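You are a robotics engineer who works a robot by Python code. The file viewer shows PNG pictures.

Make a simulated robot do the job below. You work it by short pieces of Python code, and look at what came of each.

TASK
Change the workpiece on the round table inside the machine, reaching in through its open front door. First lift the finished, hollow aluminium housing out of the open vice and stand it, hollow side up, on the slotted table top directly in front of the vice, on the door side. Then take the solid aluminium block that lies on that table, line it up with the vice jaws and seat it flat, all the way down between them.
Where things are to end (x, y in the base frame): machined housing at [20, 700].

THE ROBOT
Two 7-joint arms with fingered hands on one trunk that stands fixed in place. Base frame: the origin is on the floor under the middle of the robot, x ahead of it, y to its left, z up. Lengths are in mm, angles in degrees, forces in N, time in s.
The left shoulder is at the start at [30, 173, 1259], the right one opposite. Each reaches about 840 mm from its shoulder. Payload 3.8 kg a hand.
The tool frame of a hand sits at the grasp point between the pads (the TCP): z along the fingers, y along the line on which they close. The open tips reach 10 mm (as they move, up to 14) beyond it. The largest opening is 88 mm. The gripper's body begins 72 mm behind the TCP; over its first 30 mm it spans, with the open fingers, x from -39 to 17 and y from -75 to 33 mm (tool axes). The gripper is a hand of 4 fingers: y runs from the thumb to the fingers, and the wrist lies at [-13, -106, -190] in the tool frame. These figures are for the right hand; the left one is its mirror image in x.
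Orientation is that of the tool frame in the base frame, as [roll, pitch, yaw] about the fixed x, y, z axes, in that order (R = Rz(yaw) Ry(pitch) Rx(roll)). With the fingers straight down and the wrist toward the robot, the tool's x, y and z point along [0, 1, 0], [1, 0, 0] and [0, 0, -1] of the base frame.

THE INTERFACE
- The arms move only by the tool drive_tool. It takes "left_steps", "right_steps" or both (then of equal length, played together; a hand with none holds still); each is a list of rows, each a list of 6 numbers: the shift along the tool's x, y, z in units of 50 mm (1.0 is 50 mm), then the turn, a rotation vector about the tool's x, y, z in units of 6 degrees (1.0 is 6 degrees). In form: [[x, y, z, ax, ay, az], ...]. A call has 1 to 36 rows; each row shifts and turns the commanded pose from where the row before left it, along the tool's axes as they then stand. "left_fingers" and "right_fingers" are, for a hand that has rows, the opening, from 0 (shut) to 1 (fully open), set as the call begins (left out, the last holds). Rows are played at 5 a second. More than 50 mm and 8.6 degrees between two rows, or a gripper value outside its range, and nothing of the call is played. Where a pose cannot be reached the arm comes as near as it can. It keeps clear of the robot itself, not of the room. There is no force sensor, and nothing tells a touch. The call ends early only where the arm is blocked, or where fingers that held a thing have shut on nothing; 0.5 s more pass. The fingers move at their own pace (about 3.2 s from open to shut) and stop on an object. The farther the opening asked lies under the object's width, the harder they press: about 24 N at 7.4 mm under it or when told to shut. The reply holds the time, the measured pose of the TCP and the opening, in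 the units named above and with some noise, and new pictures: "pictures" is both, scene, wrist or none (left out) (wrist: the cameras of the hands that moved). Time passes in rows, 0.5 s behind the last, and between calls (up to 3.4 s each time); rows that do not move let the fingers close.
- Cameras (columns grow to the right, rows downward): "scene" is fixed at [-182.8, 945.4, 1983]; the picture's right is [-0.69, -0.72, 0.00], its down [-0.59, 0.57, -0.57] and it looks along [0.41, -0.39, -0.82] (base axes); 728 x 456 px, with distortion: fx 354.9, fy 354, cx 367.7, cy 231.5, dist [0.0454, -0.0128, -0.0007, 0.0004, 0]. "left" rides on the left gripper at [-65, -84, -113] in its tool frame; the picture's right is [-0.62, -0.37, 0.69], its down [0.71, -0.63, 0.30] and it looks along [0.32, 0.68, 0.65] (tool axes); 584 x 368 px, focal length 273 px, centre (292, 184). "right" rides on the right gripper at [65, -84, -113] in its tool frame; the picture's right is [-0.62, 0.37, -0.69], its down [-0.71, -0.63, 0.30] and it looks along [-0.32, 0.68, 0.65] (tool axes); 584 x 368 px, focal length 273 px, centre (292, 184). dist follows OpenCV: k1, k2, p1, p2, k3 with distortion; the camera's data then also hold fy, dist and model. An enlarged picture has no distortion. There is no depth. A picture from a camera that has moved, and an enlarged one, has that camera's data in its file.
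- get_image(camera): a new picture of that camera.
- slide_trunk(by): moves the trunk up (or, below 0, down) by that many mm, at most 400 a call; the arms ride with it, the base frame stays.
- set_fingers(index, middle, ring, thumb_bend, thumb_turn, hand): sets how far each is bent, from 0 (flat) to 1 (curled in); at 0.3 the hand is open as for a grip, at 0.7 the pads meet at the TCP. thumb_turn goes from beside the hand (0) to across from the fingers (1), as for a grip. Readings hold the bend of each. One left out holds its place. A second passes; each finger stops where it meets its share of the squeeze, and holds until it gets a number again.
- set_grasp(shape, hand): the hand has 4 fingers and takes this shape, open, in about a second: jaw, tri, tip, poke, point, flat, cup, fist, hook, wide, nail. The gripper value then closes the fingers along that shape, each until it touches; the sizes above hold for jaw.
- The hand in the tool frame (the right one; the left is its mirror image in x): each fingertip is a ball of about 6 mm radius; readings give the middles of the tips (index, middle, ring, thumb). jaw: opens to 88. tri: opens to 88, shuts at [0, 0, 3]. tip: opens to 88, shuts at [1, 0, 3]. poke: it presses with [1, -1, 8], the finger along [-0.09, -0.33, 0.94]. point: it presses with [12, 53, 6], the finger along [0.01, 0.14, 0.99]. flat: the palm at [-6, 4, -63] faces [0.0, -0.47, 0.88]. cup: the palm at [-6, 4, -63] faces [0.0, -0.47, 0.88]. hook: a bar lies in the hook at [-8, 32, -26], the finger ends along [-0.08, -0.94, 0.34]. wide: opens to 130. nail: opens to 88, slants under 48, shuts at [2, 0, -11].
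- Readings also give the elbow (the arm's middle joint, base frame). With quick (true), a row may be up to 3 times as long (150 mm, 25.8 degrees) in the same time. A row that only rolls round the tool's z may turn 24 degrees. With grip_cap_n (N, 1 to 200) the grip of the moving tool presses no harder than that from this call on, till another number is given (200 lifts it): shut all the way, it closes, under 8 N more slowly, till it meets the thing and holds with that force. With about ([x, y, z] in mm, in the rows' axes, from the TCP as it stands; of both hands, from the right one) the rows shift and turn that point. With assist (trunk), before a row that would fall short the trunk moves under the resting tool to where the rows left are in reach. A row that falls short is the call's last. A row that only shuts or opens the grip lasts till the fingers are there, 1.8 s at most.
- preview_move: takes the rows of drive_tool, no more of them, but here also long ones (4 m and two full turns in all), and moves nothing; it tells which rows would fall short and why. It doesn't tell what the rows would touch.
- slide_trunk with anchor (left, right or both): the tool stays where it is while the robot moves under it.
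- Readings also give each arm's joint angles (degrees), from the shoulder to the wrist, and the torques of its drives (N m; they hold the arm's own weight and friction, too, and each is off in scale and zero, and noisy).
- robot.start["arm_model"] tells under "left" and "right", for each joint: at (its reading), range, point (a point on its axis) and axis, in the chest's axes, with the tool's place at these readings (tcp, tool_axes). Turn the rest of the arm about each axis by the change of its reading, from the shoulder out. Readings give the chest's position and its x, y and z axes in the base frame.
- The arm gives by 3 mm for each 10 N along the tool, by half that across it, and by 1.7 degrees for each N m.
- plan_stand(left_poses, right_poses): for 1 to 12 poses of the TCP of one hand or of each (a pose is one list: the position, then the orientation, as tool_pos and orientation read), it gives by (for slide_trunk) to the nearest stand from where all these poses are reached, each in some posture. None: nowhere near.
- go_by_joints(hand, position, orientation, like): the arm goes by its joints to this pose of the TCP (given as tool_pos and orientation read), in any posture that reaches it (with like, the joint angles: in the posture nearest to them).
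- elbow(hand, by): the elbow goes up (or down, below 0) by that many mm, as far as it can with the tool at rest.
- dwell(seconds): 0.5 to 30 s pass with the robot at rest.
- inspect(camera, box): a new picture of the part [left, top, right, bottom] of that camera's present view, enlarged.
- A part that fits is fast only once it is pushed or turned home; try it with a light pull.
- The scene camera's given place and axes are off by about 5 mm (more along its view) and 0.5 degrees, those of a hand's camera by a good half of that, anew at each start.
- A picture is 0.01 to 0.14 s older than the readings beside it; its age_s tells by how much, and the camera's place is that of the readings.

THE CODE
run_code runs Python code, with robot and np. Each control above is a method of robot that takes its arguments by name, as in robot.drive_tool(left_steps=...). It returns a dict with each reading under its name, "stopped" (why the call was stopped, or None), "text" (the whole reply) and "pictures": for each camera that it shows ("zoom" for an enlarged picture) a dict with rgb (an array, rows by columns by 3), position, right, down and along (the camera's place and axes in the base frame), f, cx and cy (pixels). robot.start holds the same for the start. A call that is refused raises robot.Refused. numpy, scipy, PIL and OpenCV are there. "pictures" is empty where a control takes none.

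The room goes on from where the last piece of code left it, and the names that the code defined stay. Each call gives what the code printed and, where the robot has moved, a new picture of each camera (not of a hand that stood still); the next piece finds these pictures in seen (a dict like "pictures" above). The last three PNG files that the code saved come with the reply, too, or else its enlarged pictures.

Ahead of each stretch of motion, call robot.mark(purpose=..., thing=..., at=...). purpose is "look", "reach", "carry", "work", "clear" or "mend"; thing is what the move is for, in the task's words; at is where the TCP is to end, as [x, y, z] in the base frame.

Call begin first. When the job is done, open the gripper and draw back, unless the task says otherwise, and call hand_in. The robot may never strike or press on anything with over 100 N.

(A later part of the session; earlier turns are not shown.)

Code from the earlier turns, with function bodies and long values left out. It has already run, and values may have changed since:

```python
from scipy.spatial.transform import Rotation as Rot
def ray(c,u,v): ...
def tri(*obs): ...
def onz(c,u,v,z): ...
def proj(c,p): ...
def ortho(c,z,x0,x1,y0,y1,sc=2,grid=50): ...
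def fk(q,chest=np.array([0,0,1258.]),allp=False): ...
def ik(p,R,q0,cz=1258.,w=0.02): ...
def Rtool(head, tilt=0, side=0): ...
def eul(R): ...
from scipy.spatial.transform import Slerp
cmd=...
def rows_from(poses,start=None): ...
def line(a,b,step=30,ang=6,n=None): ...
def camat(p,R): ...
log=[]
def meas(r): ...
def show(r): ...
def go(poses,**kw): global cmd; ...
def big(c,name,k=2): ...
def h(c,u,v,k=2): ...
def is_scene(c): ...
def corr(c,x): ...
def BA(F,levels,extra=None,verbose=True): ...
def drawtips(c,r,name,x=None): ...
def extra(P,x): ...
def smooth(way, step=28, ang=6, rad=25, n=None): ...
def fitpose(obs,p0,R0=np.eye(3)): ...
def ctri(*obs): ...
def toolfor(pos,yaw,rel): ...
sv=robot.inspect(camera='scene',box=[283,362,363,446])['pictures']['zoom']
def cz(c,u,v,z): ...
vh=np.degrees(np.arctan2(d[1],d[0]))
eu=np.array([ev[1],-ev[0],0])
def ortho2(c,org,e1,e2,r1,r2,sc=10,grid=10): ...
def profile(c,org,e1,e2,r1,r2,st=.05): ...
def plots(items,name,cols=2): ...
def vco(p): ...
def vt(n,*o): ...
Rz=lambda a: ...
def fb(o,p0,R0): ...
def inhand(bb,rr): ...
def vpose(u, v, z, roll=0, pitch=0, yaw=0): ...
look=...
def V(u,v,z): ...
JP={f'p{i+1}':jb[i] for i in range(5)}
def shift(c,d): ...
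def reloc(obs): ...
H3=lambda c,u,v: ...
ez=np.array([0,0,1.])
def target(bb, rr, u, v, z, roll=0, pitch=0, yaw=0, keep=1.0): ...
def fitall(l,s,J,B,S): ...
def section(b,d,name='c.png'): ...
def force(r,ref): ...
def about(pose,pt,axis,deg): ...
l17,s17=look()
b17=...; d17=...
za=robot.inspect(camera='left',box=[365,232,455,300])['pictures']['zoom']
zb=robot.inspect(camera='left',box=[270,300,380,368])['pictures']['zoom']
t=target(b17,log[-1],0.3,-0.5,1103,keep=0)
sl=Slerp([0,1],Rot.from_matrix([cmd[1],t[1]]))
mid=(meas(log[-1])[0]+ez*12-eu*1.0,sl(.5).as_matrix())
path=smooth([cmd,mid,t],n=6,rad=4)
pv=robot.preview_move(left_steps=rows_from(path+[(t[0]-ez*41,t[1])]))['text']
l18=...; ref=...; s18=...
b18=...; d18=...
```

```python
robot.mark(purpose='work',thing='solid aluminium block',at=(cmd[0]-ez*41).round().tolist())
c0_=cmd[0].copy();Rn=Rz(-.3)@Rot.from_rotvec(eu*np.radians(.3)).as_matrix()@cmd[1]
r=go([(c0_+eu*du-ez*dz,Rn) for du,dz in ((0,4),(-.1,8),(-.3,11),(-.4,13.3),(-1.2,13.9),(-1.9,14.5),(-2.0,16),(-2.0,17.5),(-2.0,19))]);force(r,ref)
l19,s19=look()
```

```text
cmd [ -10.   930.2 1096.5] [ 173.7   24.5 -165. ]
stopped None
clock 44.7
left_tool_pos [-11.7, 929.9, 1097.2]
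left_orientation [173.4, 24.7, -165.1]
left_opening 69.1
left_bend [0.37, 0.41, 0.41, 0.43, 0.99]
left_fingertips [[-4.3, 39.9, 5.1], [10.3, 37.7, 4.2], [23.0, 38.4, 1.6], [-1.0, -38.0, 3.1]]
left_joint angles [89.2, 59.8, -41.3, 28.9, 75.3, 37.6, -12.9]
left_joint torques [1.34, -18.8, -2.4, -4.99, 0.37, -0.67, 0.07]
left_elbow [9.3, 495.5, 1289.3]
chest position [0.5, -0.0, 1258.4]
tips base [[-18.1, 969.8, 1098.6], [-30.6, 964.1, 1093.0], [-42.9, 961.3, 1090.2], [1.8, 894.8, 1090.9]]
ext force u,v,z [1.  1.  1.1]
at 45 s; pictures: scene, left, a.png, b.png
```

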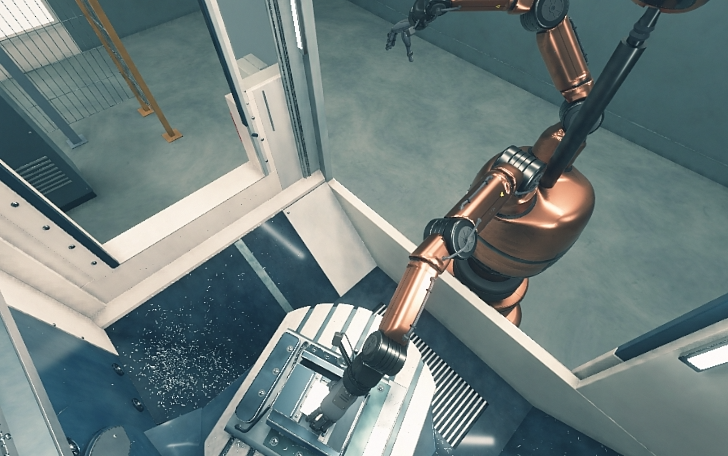

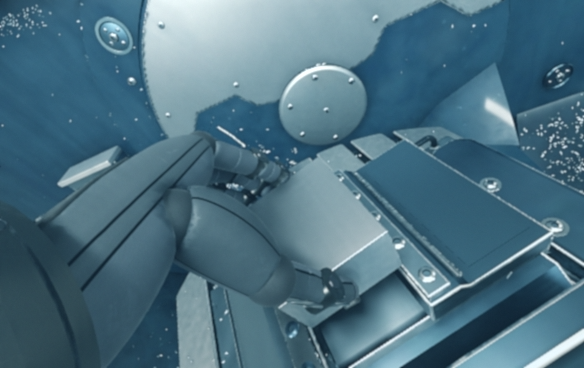

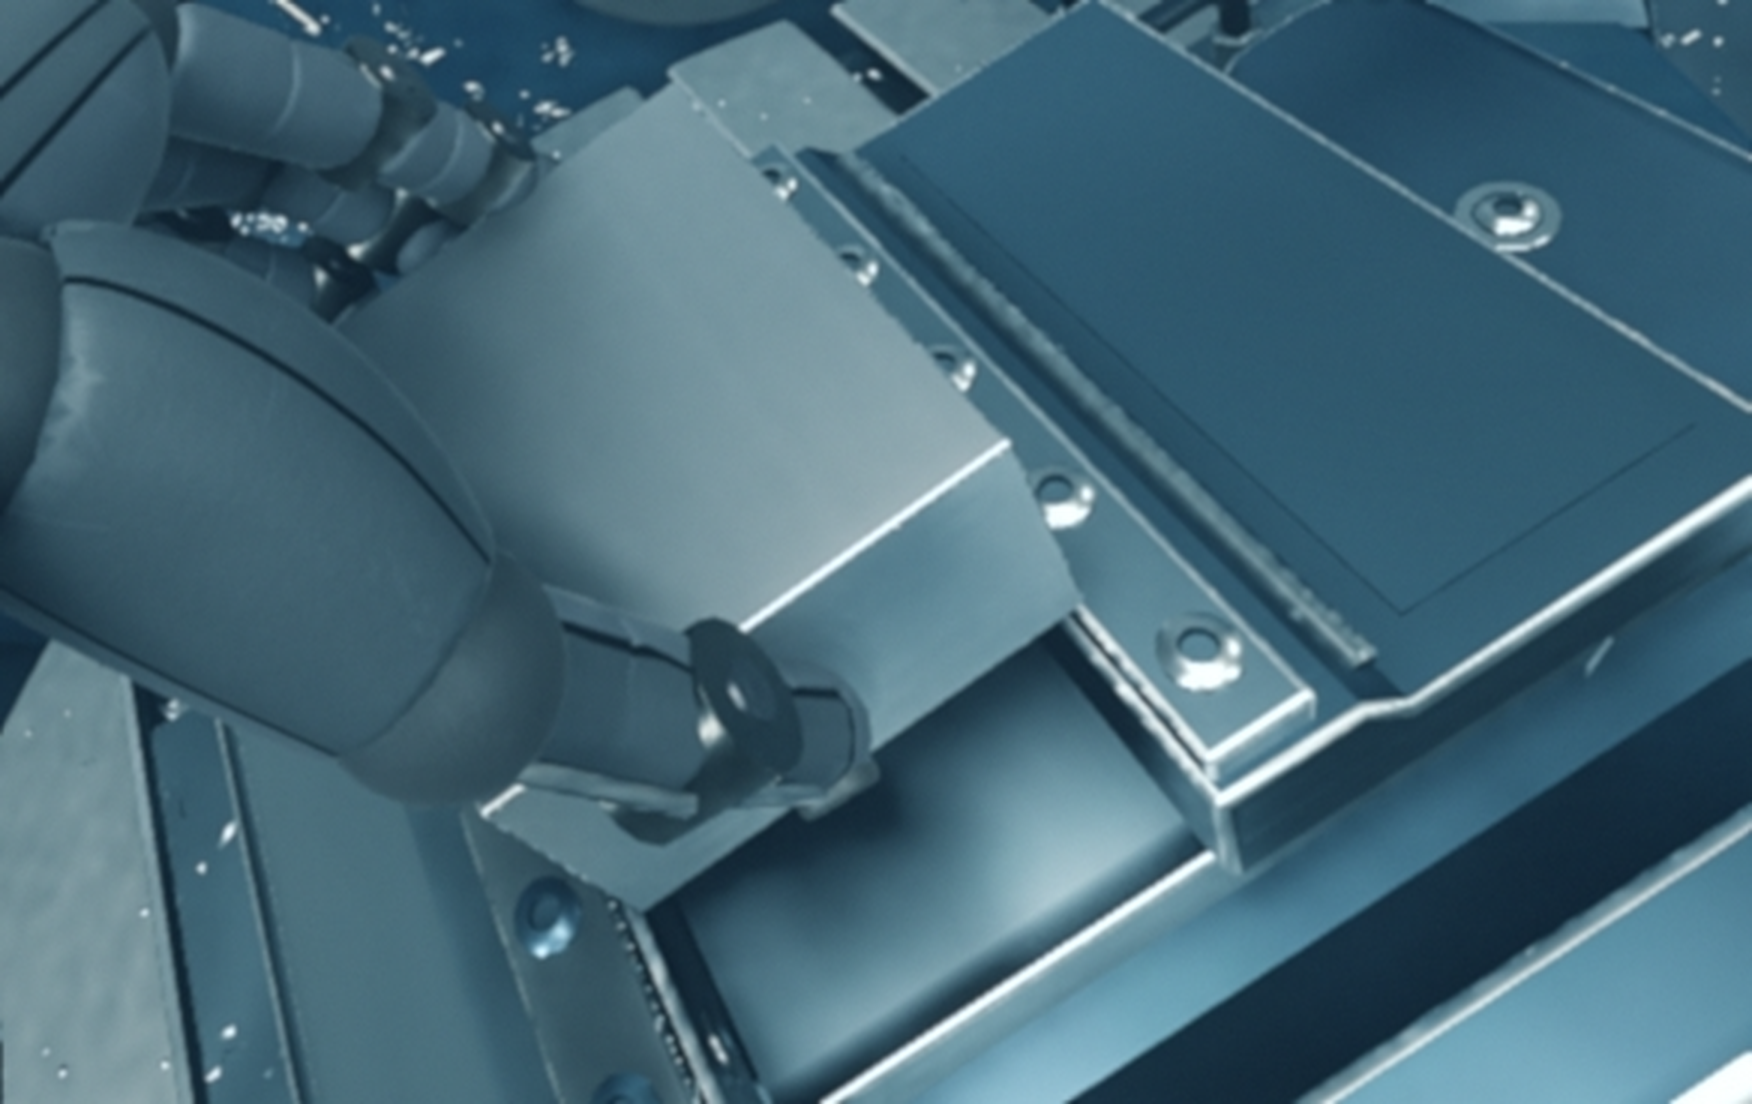

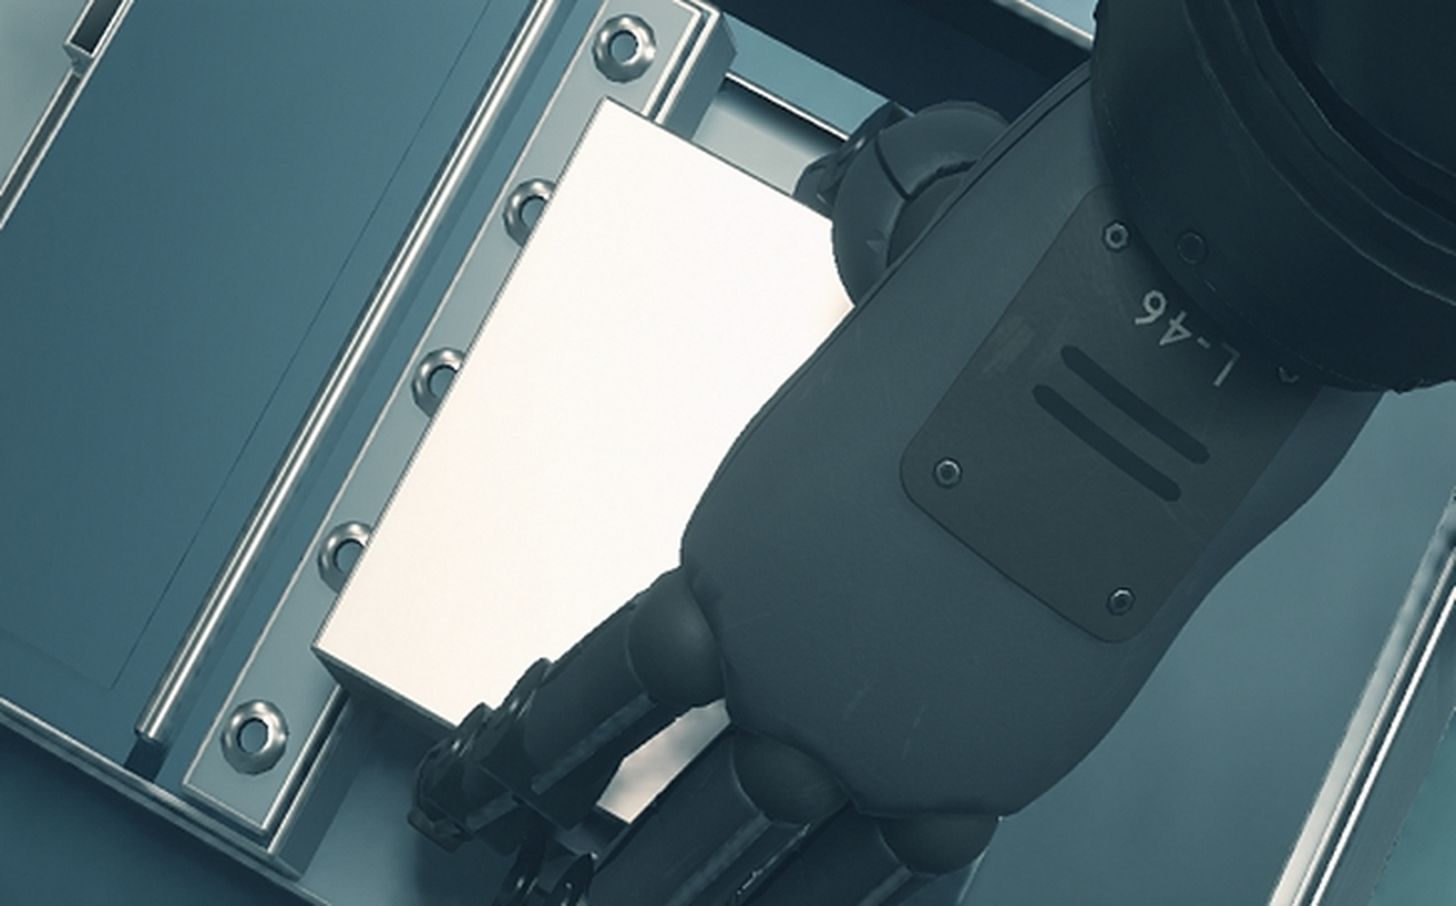

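```python
b19,d19=fitall(l19,s19,{'p1':(1196,642),'m2':(542,911),'sc':(1209,756),'sc2':(1308,693),'st':(1219,800),'in':(1361,709),'cv3':(1508,205),'p2':(1057,488)},
 {'A':(679,87),'B':(1007,441),'C':(481,815),'Bb':(1079,606),'Cb':(641,913)},{'A':(313,646),'B':(605,97)})
section(b19,d19)
za=robot.inspect(camera='left',box=[370,245,440,300])['pictures']['zoom'];big(za,'a.png')
zb=robot.inspect(camera='left',box=[275,300,345,355])['pictures']['zoom'];big(zb,'b.png')
```

```text
reloc [0.47 1.31 1.64 0.07 0.12 0.28] [ 0.2  0.1  0.2  0.4 -0.4  0.1 -0.8 -0.5  1.3  0.7  0.8 -0.  -0.7  0.6
 -1.  -1.4]
fit [ -11.9  932.6 1086.9] [-0.4 -3.9 20.3] [-0.1 -1.5  1.4  1.2 -0.8  0.1  2.5 -0.4 -1.   0.4 -0.4  2.   0.7 -0.1]
block [-4.0000e-01 -1.0000e-01  1.0869e+03] pitch,roll,yaw [-0.38 -3.89  0.23]
tips in block [[7.9, 36.9, 11.4], [-6.1, 36.0, 6.9], [-18.8, 37.6, 4.8], [-0.0, -40.3, 3.7]] [173.4  20.8 174.6]
{'Ab': [30.4, 34.7, 1070.9], 'Bb': [30.6, -34.8, 1071.4], 'Cb': [-28.7, -35.1, 1067.4], 'Db': [-29.0, 34.4, 1066.9]}
at 45 s; pictures: c.png, a.png, b.png
```

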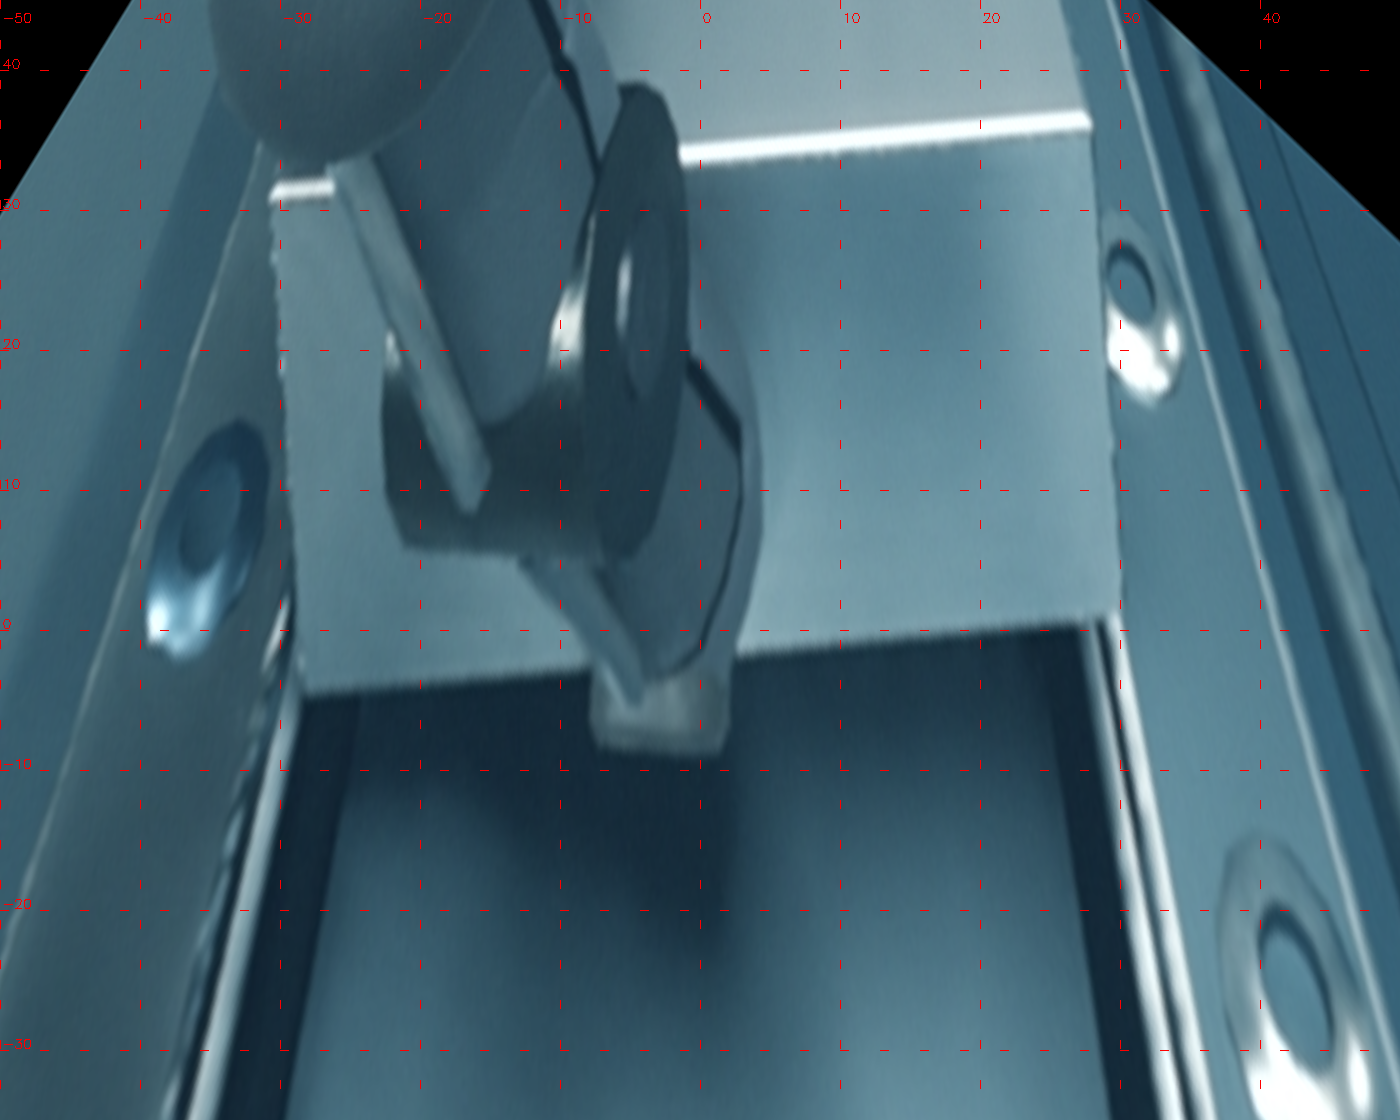

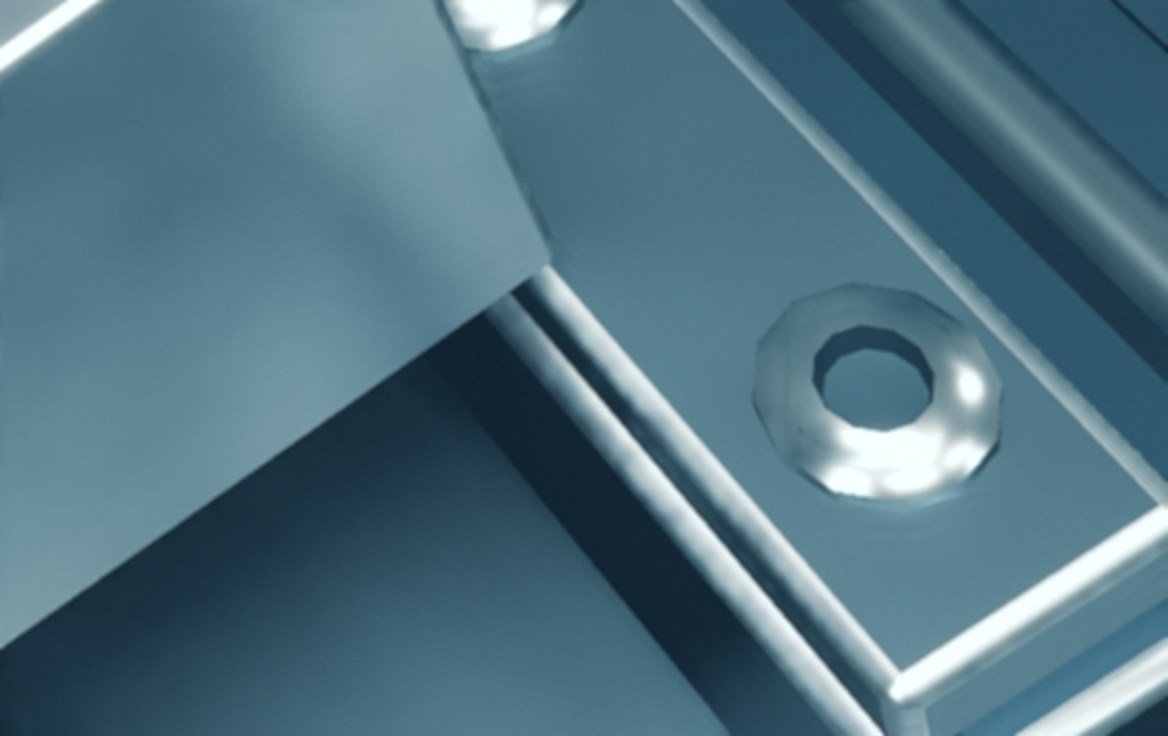

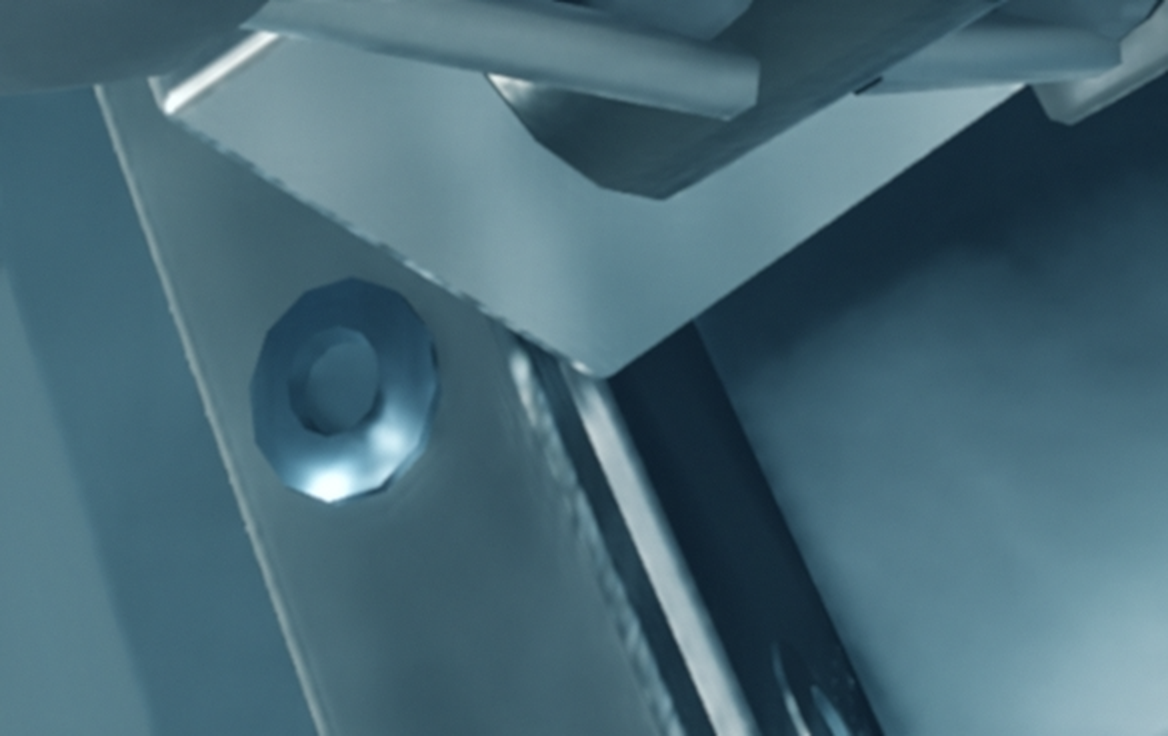

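```python
c0_=cmd[0].copy()
r=go([(c0_+eu*du-ez*dz,cmd[1]) for du,dz in ((-1.3,.8),(-2.6,2),(-3,3.8),(-3,5.5))]);force(r,ref)
l20,s20=look()
```

```text
cmd [ -12.8  929.1 1091. ] [ 173.7   24.5 -165. ]
stopped None
clock 45.7
left_tool_pos [-12.3, 929.4, 1096.7]
left_orientation [173.2, 24.8, -165.3]
left_opening 69.0
left_bend [0.37, 0.4, 0.41, 0.43, 0.98]
left_fingertips [[-4.7, 41.0, 4.7], [8.5, 39.2, 4.2], [23.0, 38.4, 1.6], [-1.0, -38.0, 3.1]]
left_joint angles [89.4, 59.8, -40.8, 29.3, 75.8, 37.3, -14.0]
left_joint torques [2.86, -13.6, -2.28, -1.07, -0.5, -0.23, -0.19]
left_elbow [9.3, 495.5, 1289.3]
chest position [0.6, -0.1, 1258.3]
tips base [[-18.7, 970.4, 1098.8], [-30.0, 965.5, 1093.6], [-43.4, 960.9, 1089.7], [1.1, 894.3, 1090.2]]
ext force u,v,z [3.4 1.1 8.5]
at 46 s; pictures: scene, a.png, b.png
```

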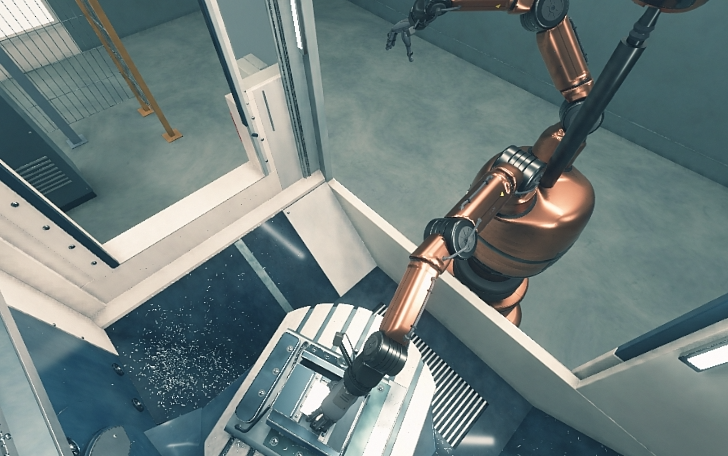

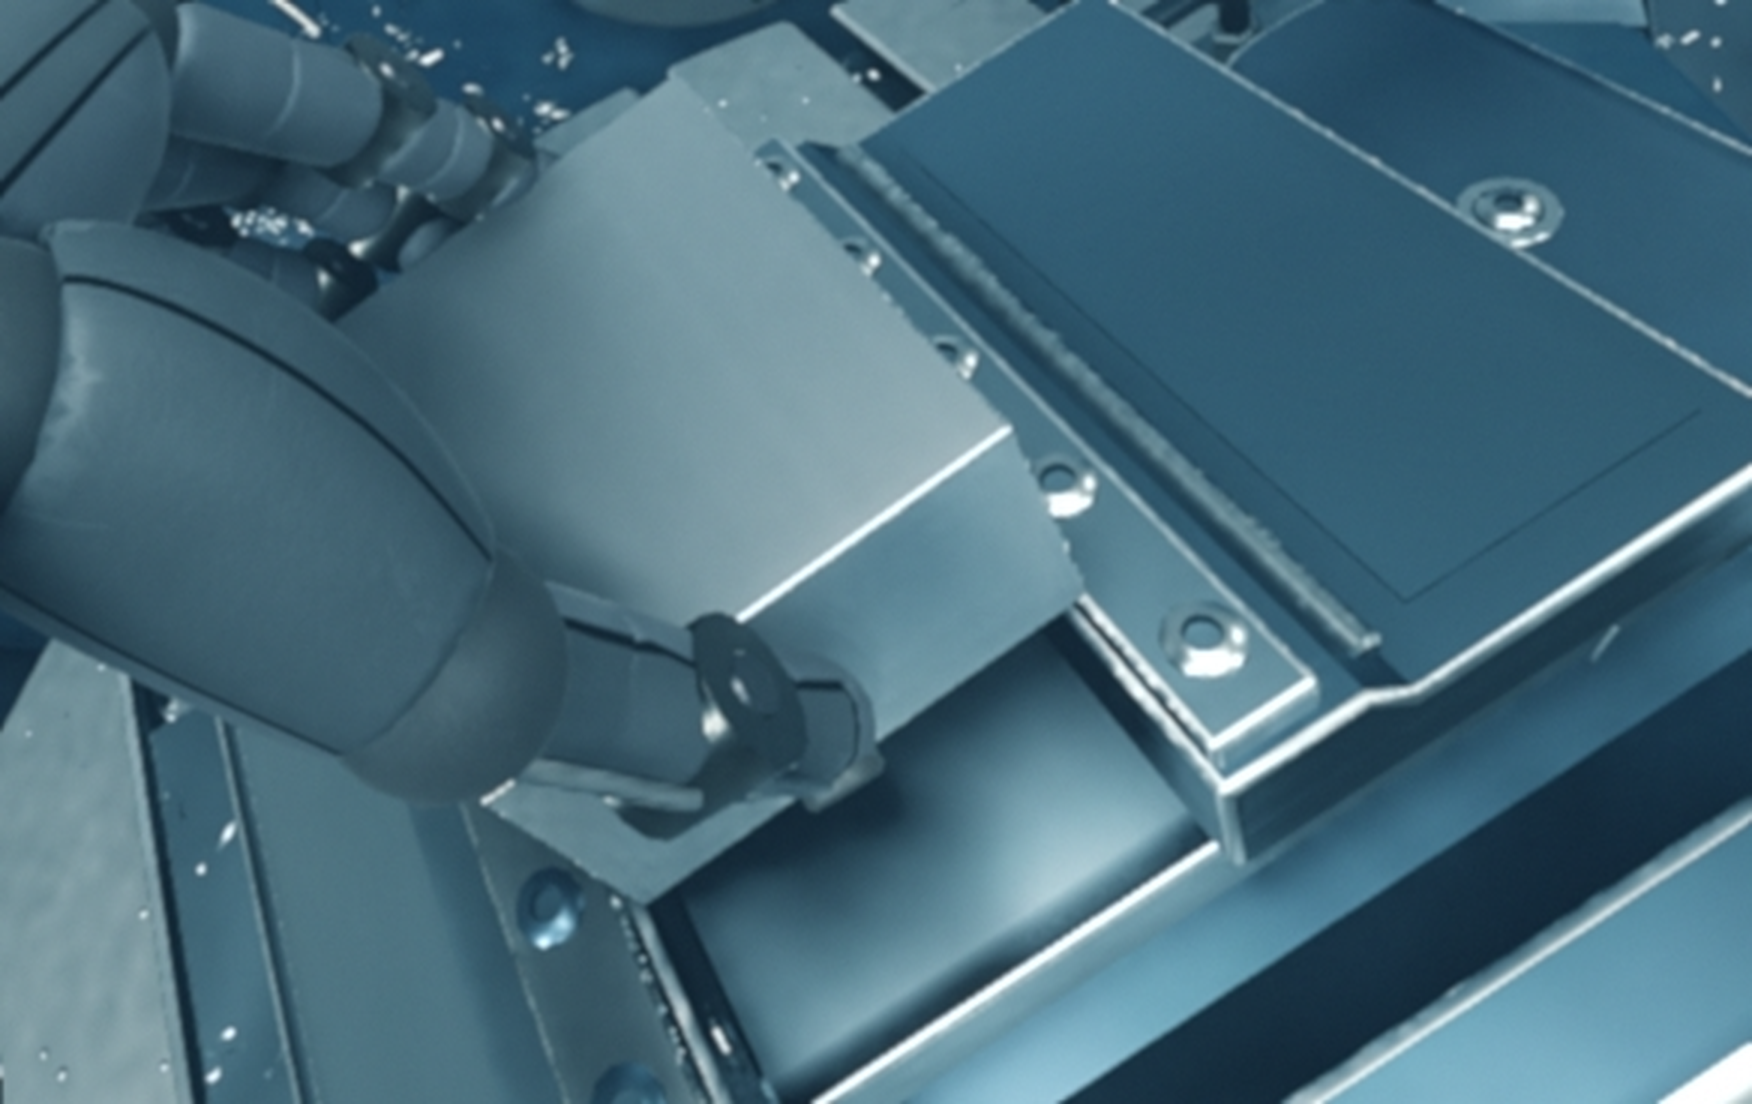

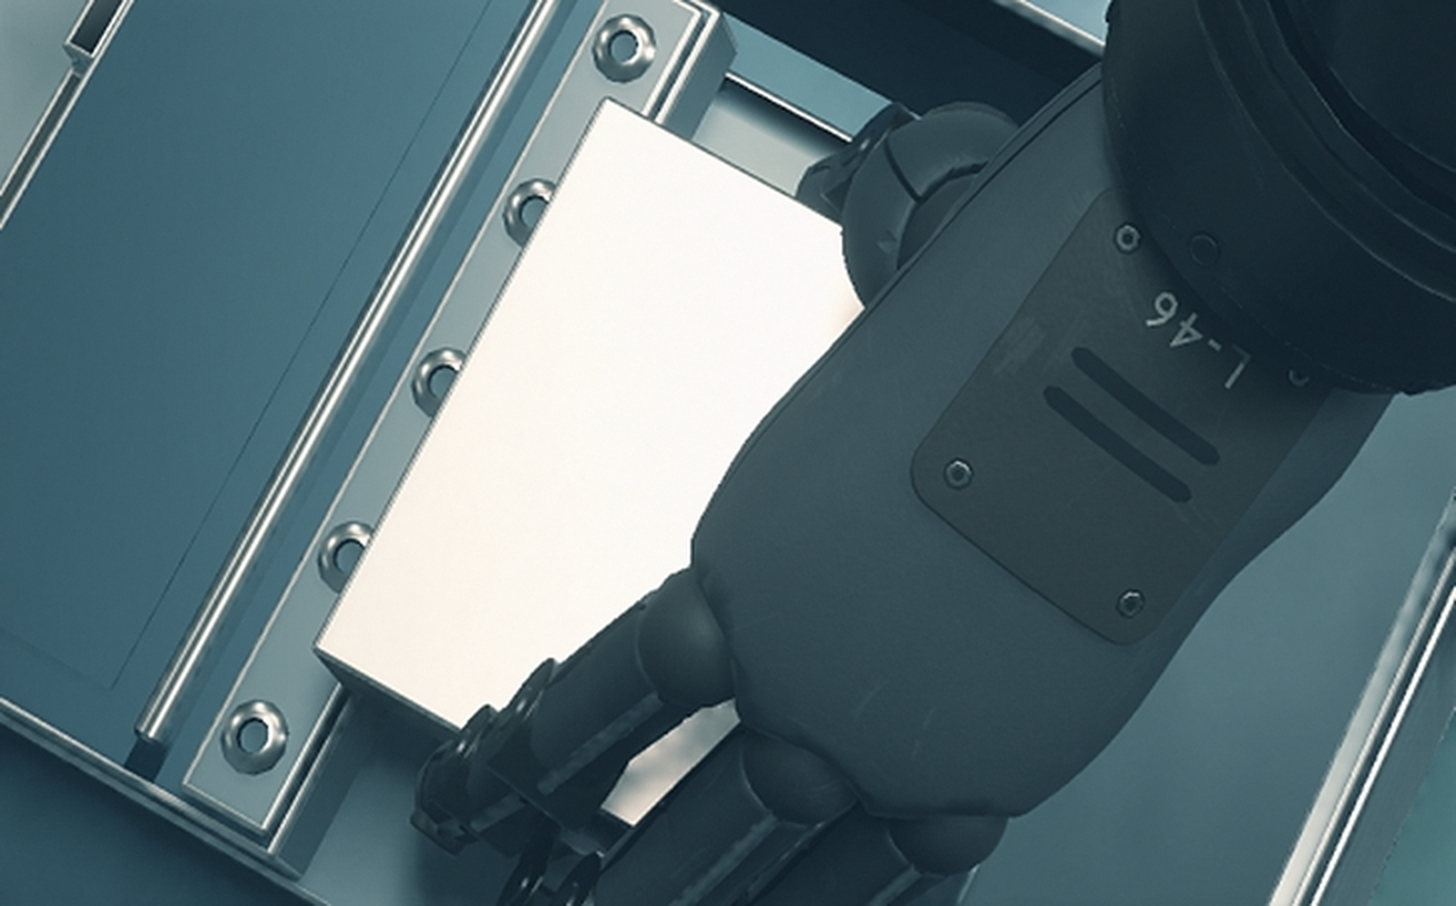

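```python
b20,d20=fitall(l20,s20,{'p1':(1201,630),'m2':(544,903),'sc':(1214,744),'sc2':(1313,680),'st':(1224,789),'in':(1366,697),'cv3':(1510,202),'p2':(1059,477)},
 {'A':(681,80),'B':(1010,428),'C':(482,804),'Bb':(1084,595),'Cb':(644,905)},{'A':(314,647),'B':(607,98)})
rel=inhand(b20,log[-1])
def bpose(pos,head,roll,pitch=0):
    Rk=Rz(head-90)@Rot.from_euler('x',pitch,degrees=True).as_matrix()@Rot.from_euler('y',roll,degrees=True).as_matrix();Rt=Rk@rel[1].T
    return np.array(pos,float)-Rt@rel[0],Rt
def Rh(head,tilt,lean): return Rot.from_euler('xyz',[180-tilt,lean,head+90],degrees=True).as_matrix()
spot=np.array([138,712,923.5])
for head in (0,20,35,50,70,90):
    way=[bpose(V(0,-3,1108),vh,0),bpose([60,800,1135],(vh+head)/2+10,25),bpose([125,720,1040],head,70),bpose(spot+[0,0,25],head,88),bpose(spot,head,88),
         (spot+[0,0,30],Rh(head,8,-25)),(spot+[0,0,19],Rh(head-3,8,22))]
    print(head,robot.preview_move(left_steps=rows_from(way))['text'].split('\n')[0][:260])
    q=np.array(log[-1]['left_joint angles']);a=cmd
    for w in way:
        for p_,R_ in line(a,w): q,e=ik(p_,R_,q)
        a=w;print('   ',q.round(),round(e,1),fk(q,allp=True)[2][[3,5]].round().tolist(),camat(*w)['position'].round())
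```

```text
reloc [-0.19 -0.57  1.72  0.01  0.09  0.26] [-0.1  0.1 -0.   0.4 -0.5  0.1 -0.8 -0.3  1.3  0.6  0.9 -0.  -0.6  0.3
 -0.8 -1.2]
fit [ -11.9  932.7 1086.5] [-0.5 -4.2 20.2] [-0.3 -1.6  0.9  1.1 -0.7  0.3  2.2  0.  -0.9  0.6 -0.8  1.7  0.3 -0.1]
block [-4.0000e-01 -0.0000e+00  1.0865e+03] pitch,roll,yaw [-0.46 -4.17  0.11]
tips in block [[7.5, 37.6, 12.2], [-5.1, 37.0, 7.8], [-19.5, 37.3, 5.0], [-0.7, -40.6, 3.5]] [173.1  20.6 174.5]
{'Ab': [30.6, 34.6, 1070.6], 'Bb': [30.6, -34.9, 1071.2], 'Cb': [-28.7, -35.0, 1066.9], 'Db': [-28.8, 34.5, 1066.3]}
tips in block [[7.5, 37.6, 12.2], [-5.1, 37.0, 7.8], [-19.5, 37.3, 5.0], [-0.7, -40.6, 3.5]] [173.1  20.6 174.5]
0 left hand would fall short: row 4, 5, 6, 7 (row 4: joint 5, 7 at its end (1 is at the shoulder); short by 68.0 mm and 13.0 degrees; the last pose is in reach with the trunk moved by -100.0 mm; with assist the robot looks for a place from which the rows are in 
    [ 87.  57. -45.  31.  72.  39. -11.] 0.0 [[21.0, 494.0, 1304.0], [-49.0, 785.0, 1278.0]] [  39.  838. 1236.]
    [ 72.  27. -32.  79.  70.  35. -84.] 0.0 [[67.0, 428.0, 1455.0], [2.0, 691.0, 1326.0]] [  77.  678. 1245.]
    [  42.   83.  -96.  107.  153.  105. -171.] 0.0 [[242.0, 415.0, 1218.0], [2.0, 589.0, 1179.0]] [  22.  595. 1070.]
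    [  40.   93.  -94.  104.  163.   95. -171.] 90.8 [[256.0, 387.0, 1167.0], [39.0, 589.0, 1120.0]] [ 35. 583. 938.]
    [  41.   94.  -93.  101.  163.   92. -171.] 99.8 [[251.0, 389.0, 1159.0], [41.0, 596.0, 1101.0]] [ 35. 583. 913.]
    [  51.   86.  -91.   87.  146.  102. -150.] 0.0 [[205.0, 437.0, 1186.0], [7.0, 650.0, 1116.0]] [  38.  611. 1016.]
    [ 85.  84. -86.  13. 129. 101. -93.] 15.1 [[20.0, 487.0, 1178.0], [11.0, 778.0, 1104.0]] [  37.  695. 1059.]
20 every row is in reach
    [ 87.  57. -45.  31.  72.  39. -11.] 0.0 [[21.0, 494.0, 1304.0], [-49.0, 785.0, 1278.0]] [  39.  838. 1236.]
    [ 67.  26. -35.  82.  68.  27. -74.] 0.0 [[78.0, 421.0, 1462.0], [22.0, 683.0, 1326.0]] [  98.  683. 1245.]
    [  31.   72.  -88.  116.  152.   80. -171.] 0.0 [[276.0, 383.0, 1284.0], [54.0, 555.0, 1179.0]] [  71.  567. 1070.]
    [  29.   88.  -88.  110.  163.   72. -171.] 82.5 [[294.0, 354.0, 1205.0], [92.0, 557.0, 1118.0]] [ 85. 556. 938.]
    [  31.   89.  -86.  107.  163.   70. -171.] 91.8 [[289.0, 358.0, 1196.0], [93.0, 564.0, 1100.0]] [ 85. 556. 913.]
    [  44.   75.  -78.   99.  142.   82. -151.] 0.0 [[232.0, 427.0, 1250.0], [36.0, 609.0, 1116.0]] [  78.  583. 1016.]
    [ 72.  78. -71.  47. 118.  97. -98.] 0.0 [[94.0, 487.0, 1206.0], [-10.0, 747.0, 1098.0]] [  49.  661. 1059.]
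35 every row is in reach
    [ 87.  57. -45.  31.  72.  39. -11.] 0.0 [[21.0, 494.0, 1304.0], [-49.0, 785.0, 1278.0]] [  39.  838. 1236.]
    [ 62.  27. -39.  84.  64.  22. -63.] 0.0 [[90.0, 417.0, 1463.0], [38.0, 679.0, 1326.0]] [ 113.  689. 1245.]
    [  24.   66.  -83.  117.  156.   59. -171.] 0.0 [[286.0, 360.0, 1326.0], [99.0, 542.0, 1179.0]] [ 112.  558. 1070.]
    [  20.  117. -106.  108.  163.   43. -128.] 62.2 [[292.0, 251.0, 1084.0], [179.0, 528.0, 1085.0]] [127. 547. 938.]
    [  21.  117. -104.  104.  163.   40. -128.] 69.7 [[290.0, 253.0, 1082.0], [185.0, 533.0, 1065.0]] [127. 547. 913.]
    [  42.   63.  -65.  104.  144.   62. -156.] 0.0 [[228.0, 425.0, 1310.0], [66.0, 586.0, 1116.0]] [ 114.  572. 1016.]
    [  69.   68.  -56.   66.  110.   84. -102.] 0.0 [[114.0, 487.0, 1256.0], [-14.0, 707.0, 1098.0]] [  65.  640. 1059.]
50 every row is in reach
    [ 87.  57. -45.  31.  72.  39. -11.] 0.0 [[21.0, 494.0, 1304.0], [-49.0, 785.0, 1278.0]] [  39.  838. 1236.]
    [ 55.  28. -47.  84.  58.  19. -49.] 0.0 [[109.0, 415.0, 1460.0], [54.0, 677.0, 1326.0]] [ 127.  697. 1245.]
    [ 66.  28.  -8. 115.  22. -41. -73.] 0.0 [[100.0, 424.0, 1451.0], [146.0, 542.0, 1179.0]] [ 155.  560. 1070.]
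    [ 60.  52. -11. 106.  31. -66. -80.] 0.0 [[164.0, 458.0, 1335.0], [187.0, 510.0, 1041.0]] [170. 550. 938.]
    [ 60.  57. -11. 103.  31. -67. -79.] 0.0 [[167.0, 462.0, 1311.0], [187.0, 510.0, 1016.0]] [170. 550. 913.]
    [ 86.  39.   7. 106.  -4. -35. -42.] 0.0 [[50.0, 468.0, 1392.0], [101.0, 572.0, 1116.0]] [ 151.  570. 1016.]
    [128.  69.  64.  80.  -8.  20. -54.] 0.0 [[-133.0, 454.0, 1266.0], [-8.0, 668.0, 1098.0]] [  86.  623. 1059.]
70 every row is in reach
    [ 87.  57. -45.  31.  72.  39. -11.] 0.0 [[21.0, 494.0, 1304.0], [-49.0, 785.0, 1278.0]] [  39.  838. 1236.]
    [ 46.  34. -60.  83.  53.  20. -30.] 0.0 [[143.0, 412.0, 1447.0], [75.0, 678.0, 1326.0]] [ 144.  710. 1245.]
    [ 21.  53. -66. 106.  43. -16. -45.] 0.0 [[268.0, 352.0, 1386.0], [206.0, 560.0, 1179.0]] [ 207.  580. 1070.]
    [ 20.  84. -70.  92.  92. -19. -77.] 0.0 [[320.0, 316.0, 1229.0], [253.0, 539.0, 1041.0]] [223. 571. 938.]
    [ 23.  86. -68.  89.  95. -21. -78.] 0.0 [[315.0, 322.0, 1213.0], [253.0, 539.0, 1016.0]] [223. 571. 913.]
    [ 50.  45. -32. 104.  17. -30. -20.] 0.0 [[175.0, 435.0, 1384.0], [151.0, 568.0, 1116.0]] [ 198.  583. 1016.]
    [106.  47.  21.  94. -66. -26.  47.] 0.0 [[-31.0, 476.0, 1357.0], [16.0, 621.0, 1098.0]] [ 120.  611. 1059.]
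90 every row is in reach
    [ 87.  57. -45.  31.  72.  39. -11.] 0.0 [[21.0, 494.0, 1304.0], [-49.0, 785.0, 1278.0]] [  39.  838. 1236.]
    [ 40.  41. -72.  81.  50.  25. -11.] 0.0 [[178.0, 410.0, 1423.0], [96.0, 682.0, 1326.0]] [ 159.  726. 1245.]
    [ 18.  78. -89.  91.  35.  21.  -6.] 0.0 [[318.0, 320.0, 1276.0], [256.0, 597.0, 1179.0]] [ 250.  617. 1070.]
    [ 25. 104. -99.  72.  30.  37.  13.] 0.0 [[299.0, 304.0, 1134.0], [305.0, 589.0, 1041.0]] [267. 609. 938.]
    [ 27. 106. -99.  68.  30.  39.  16.] 0.0 [[290.0, 308.0, 1118.0], [305.0, 589.0, 1016.0]] [267. 609. 913.]
    [ 29.  63. -63.  97.  35.  -7.   2.] 0.0 [[274.0, 377.0, 1323.0], [200.0, 581.0, 1116.0]] [ 239.  612. 1016.]
    [ 83.  42.  -5. 103. -28. -36.  41.] 0.0 [[57.0, 474.0, 1377.0], [55.0, 585.0, 1098.0]] [ 155.  611. 1059.]
at 46 s; pictures: scene
```

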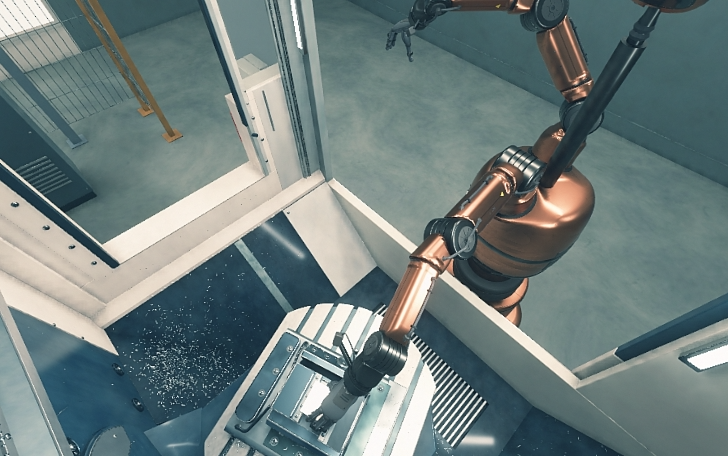

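```python
spot=np.array([144,714,923.5]);hd=54
way=[cmd,bpose(V(0.3,-1,1108),vh,-3),bpose([12,885,1128],104,6),bpose([85,778,1125],76,36),bpose([139,718,1035],58,72),bpose(spot+[0,0,25],hd,89)]
path=smooth(way,step=22,ang=6.5,rad=18)
print(len(path),np.array([p for p,_ in path]).round().tolist())
pv=robot.preview_move(left_steps=rows_from(path+[bpose(spot,hd,90),(spot+[0,0,30],Rh(hd,8,-25)),(spot+[0,0,19],Rh(hd-5,7,22))]));print(pv)
p_,R_=bpose(spot,hd,90)
for pt in [(-11,40,5),(-8,-45,8),(-20,-57,-50),(-20,40,-30),(-17,-75,-72),(-65,-84,-113),(13,-106,-190)]: print(pt,(p_+R_@pt).round())
print([vco(p+R@rel[0]).tolist() for p,R in path[:5]])
```

```text
23 [[-12.0, 929.0, 1101.0], [-9.0, 925.0, 1115.0], [-2.0, 911.0, 1126.0], [7.0, 894.0, 1133.0], [17.0, 876.0, 1137.0], [29.0, 860.0, 1137.0], [41.0, 843.0, 1137.0], [52.0, 827.0, 1136.0], [64.0, 810.0, 1135.0], [76.0, 793.0, 1135.0], [87.0, 778.0, 1132.0], [97.0, 766.0, 1122.0], [105.0, 756.0, 1107.0], [114.0, 746.0, 1092.0], [123.0, 736.0, 1077.0], [132.0, 726.0, 1063.0], [140.0, 717.0, 1048.0], [145.0, 711.0, 1030.0], [147.0, 709.0, 1009.0], [148.0, 708.0, 988.0], [150.0, 706.0, 967.0], [150.0, 706.0, 955.0], [151.0, 705.0, 949.0]]
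{'stopped': None, 'text': 'every row is in reach\nleft fingertips at the last pose, as now bent (base frame): [[173.0, 742.0, 945.0], [162.0, 749.0, 940.0], [151.0, 758.0, 937.0], [122.0, 683.0, 936.0]]', 'every row is in reach': '', 'left fingertips at the last pose, as now bent (base frame)': [[173.0, 742.0, 945.0], [162.0, 749.0, 940.0], [151.0, 758.0, 937.0], [122.0, 683.0, 936.0]], 'pictures': {}}
(-11, 40, 5) [177. 735. 910.]
(-8, -45, 8) [116. 675. 916.]
(-20, -57, -50) [152. 627. 927.]
(-20, 40, -30) [203. 711. 914.]
(-17, -75, -72) [154. 601. 938.]
(-65, -84, -113) [188. 556. 909.]
(13, -106, -190) [ 209.  514. 1010.]
[[-0.5, -0.5, 1090.3], [0.6, -5.4, 1105.1], [2.4, -20.8, 1115.6], [4.4, -40.4, 1122.9], [7.6, -59.8, 1127.1]]
at 46 s; pictures: scene
```

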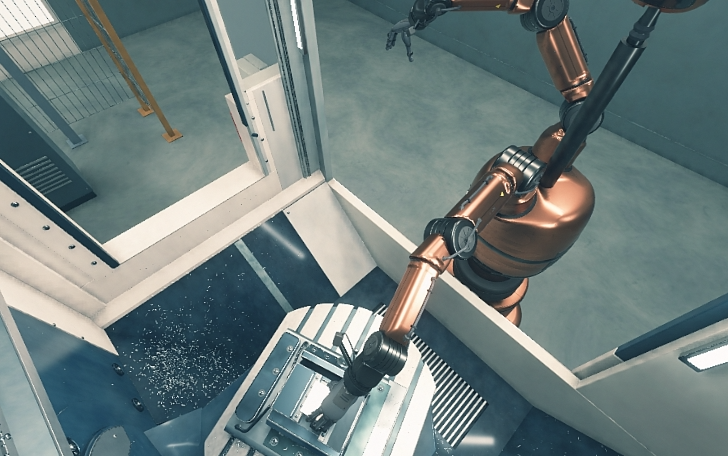

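```python
st=(meas(log[-1])[0]+ez*3,cmd[1])
way[0]=st
path=[st]+smooth(way,step=22,ang=6.5,rad=12)
robot.mark(purpose='mend',thing='solid aluminium block',at=bpose(spot,hd,90)[0].round().tolist())
r=go(path);ref=r
l21=robot.inspect(camera='left',box=[220,135,420,335])['pictures']['zoom'];big(l21,'a.png')
s21=robot.inspect(camera='scene',box=[318,292,388,336])['pictures']['zoom'];big(s21,'b.png')
```

```text
cmd [150.5 705.5 949.4] [-172.2  -67.7  130.3]
stopped None
clock 50.6
left_tool_pos [151.4, 705.9, 948.1]
left_orientation [-172.5, -67.6, 130.4]
left_opening 70.7
left_bend [0.35, 0.4, 0.41, 0.43, 0.98]
left_fingertips [[-6.0, 42.3, 4.6], [8.5, 39.2, 4.2], [23.0, 38.4, 1.6], [-1.0, -38.0, 3.1]]
left_joint angles [57.6, 53.6, -10.7, 102.4, 38.0, -65.8, -83.1]
left_joint torques [-2.21, -15.43, -1.04, -3.02, -0.07, -1.43, -0.04]
left_elbow [176.4, 453.9, 1328.7]
chest position [-0.9, 0.5, 1257.3]
tips base [[178.3, 738.0, 938.7], [172.9, 739.7, 952.4], [170.6, 741.8, 966.9], [123.8, 679.6, 947.9]]
at 51 s; pictures: scene, left, a.png, b.png
```

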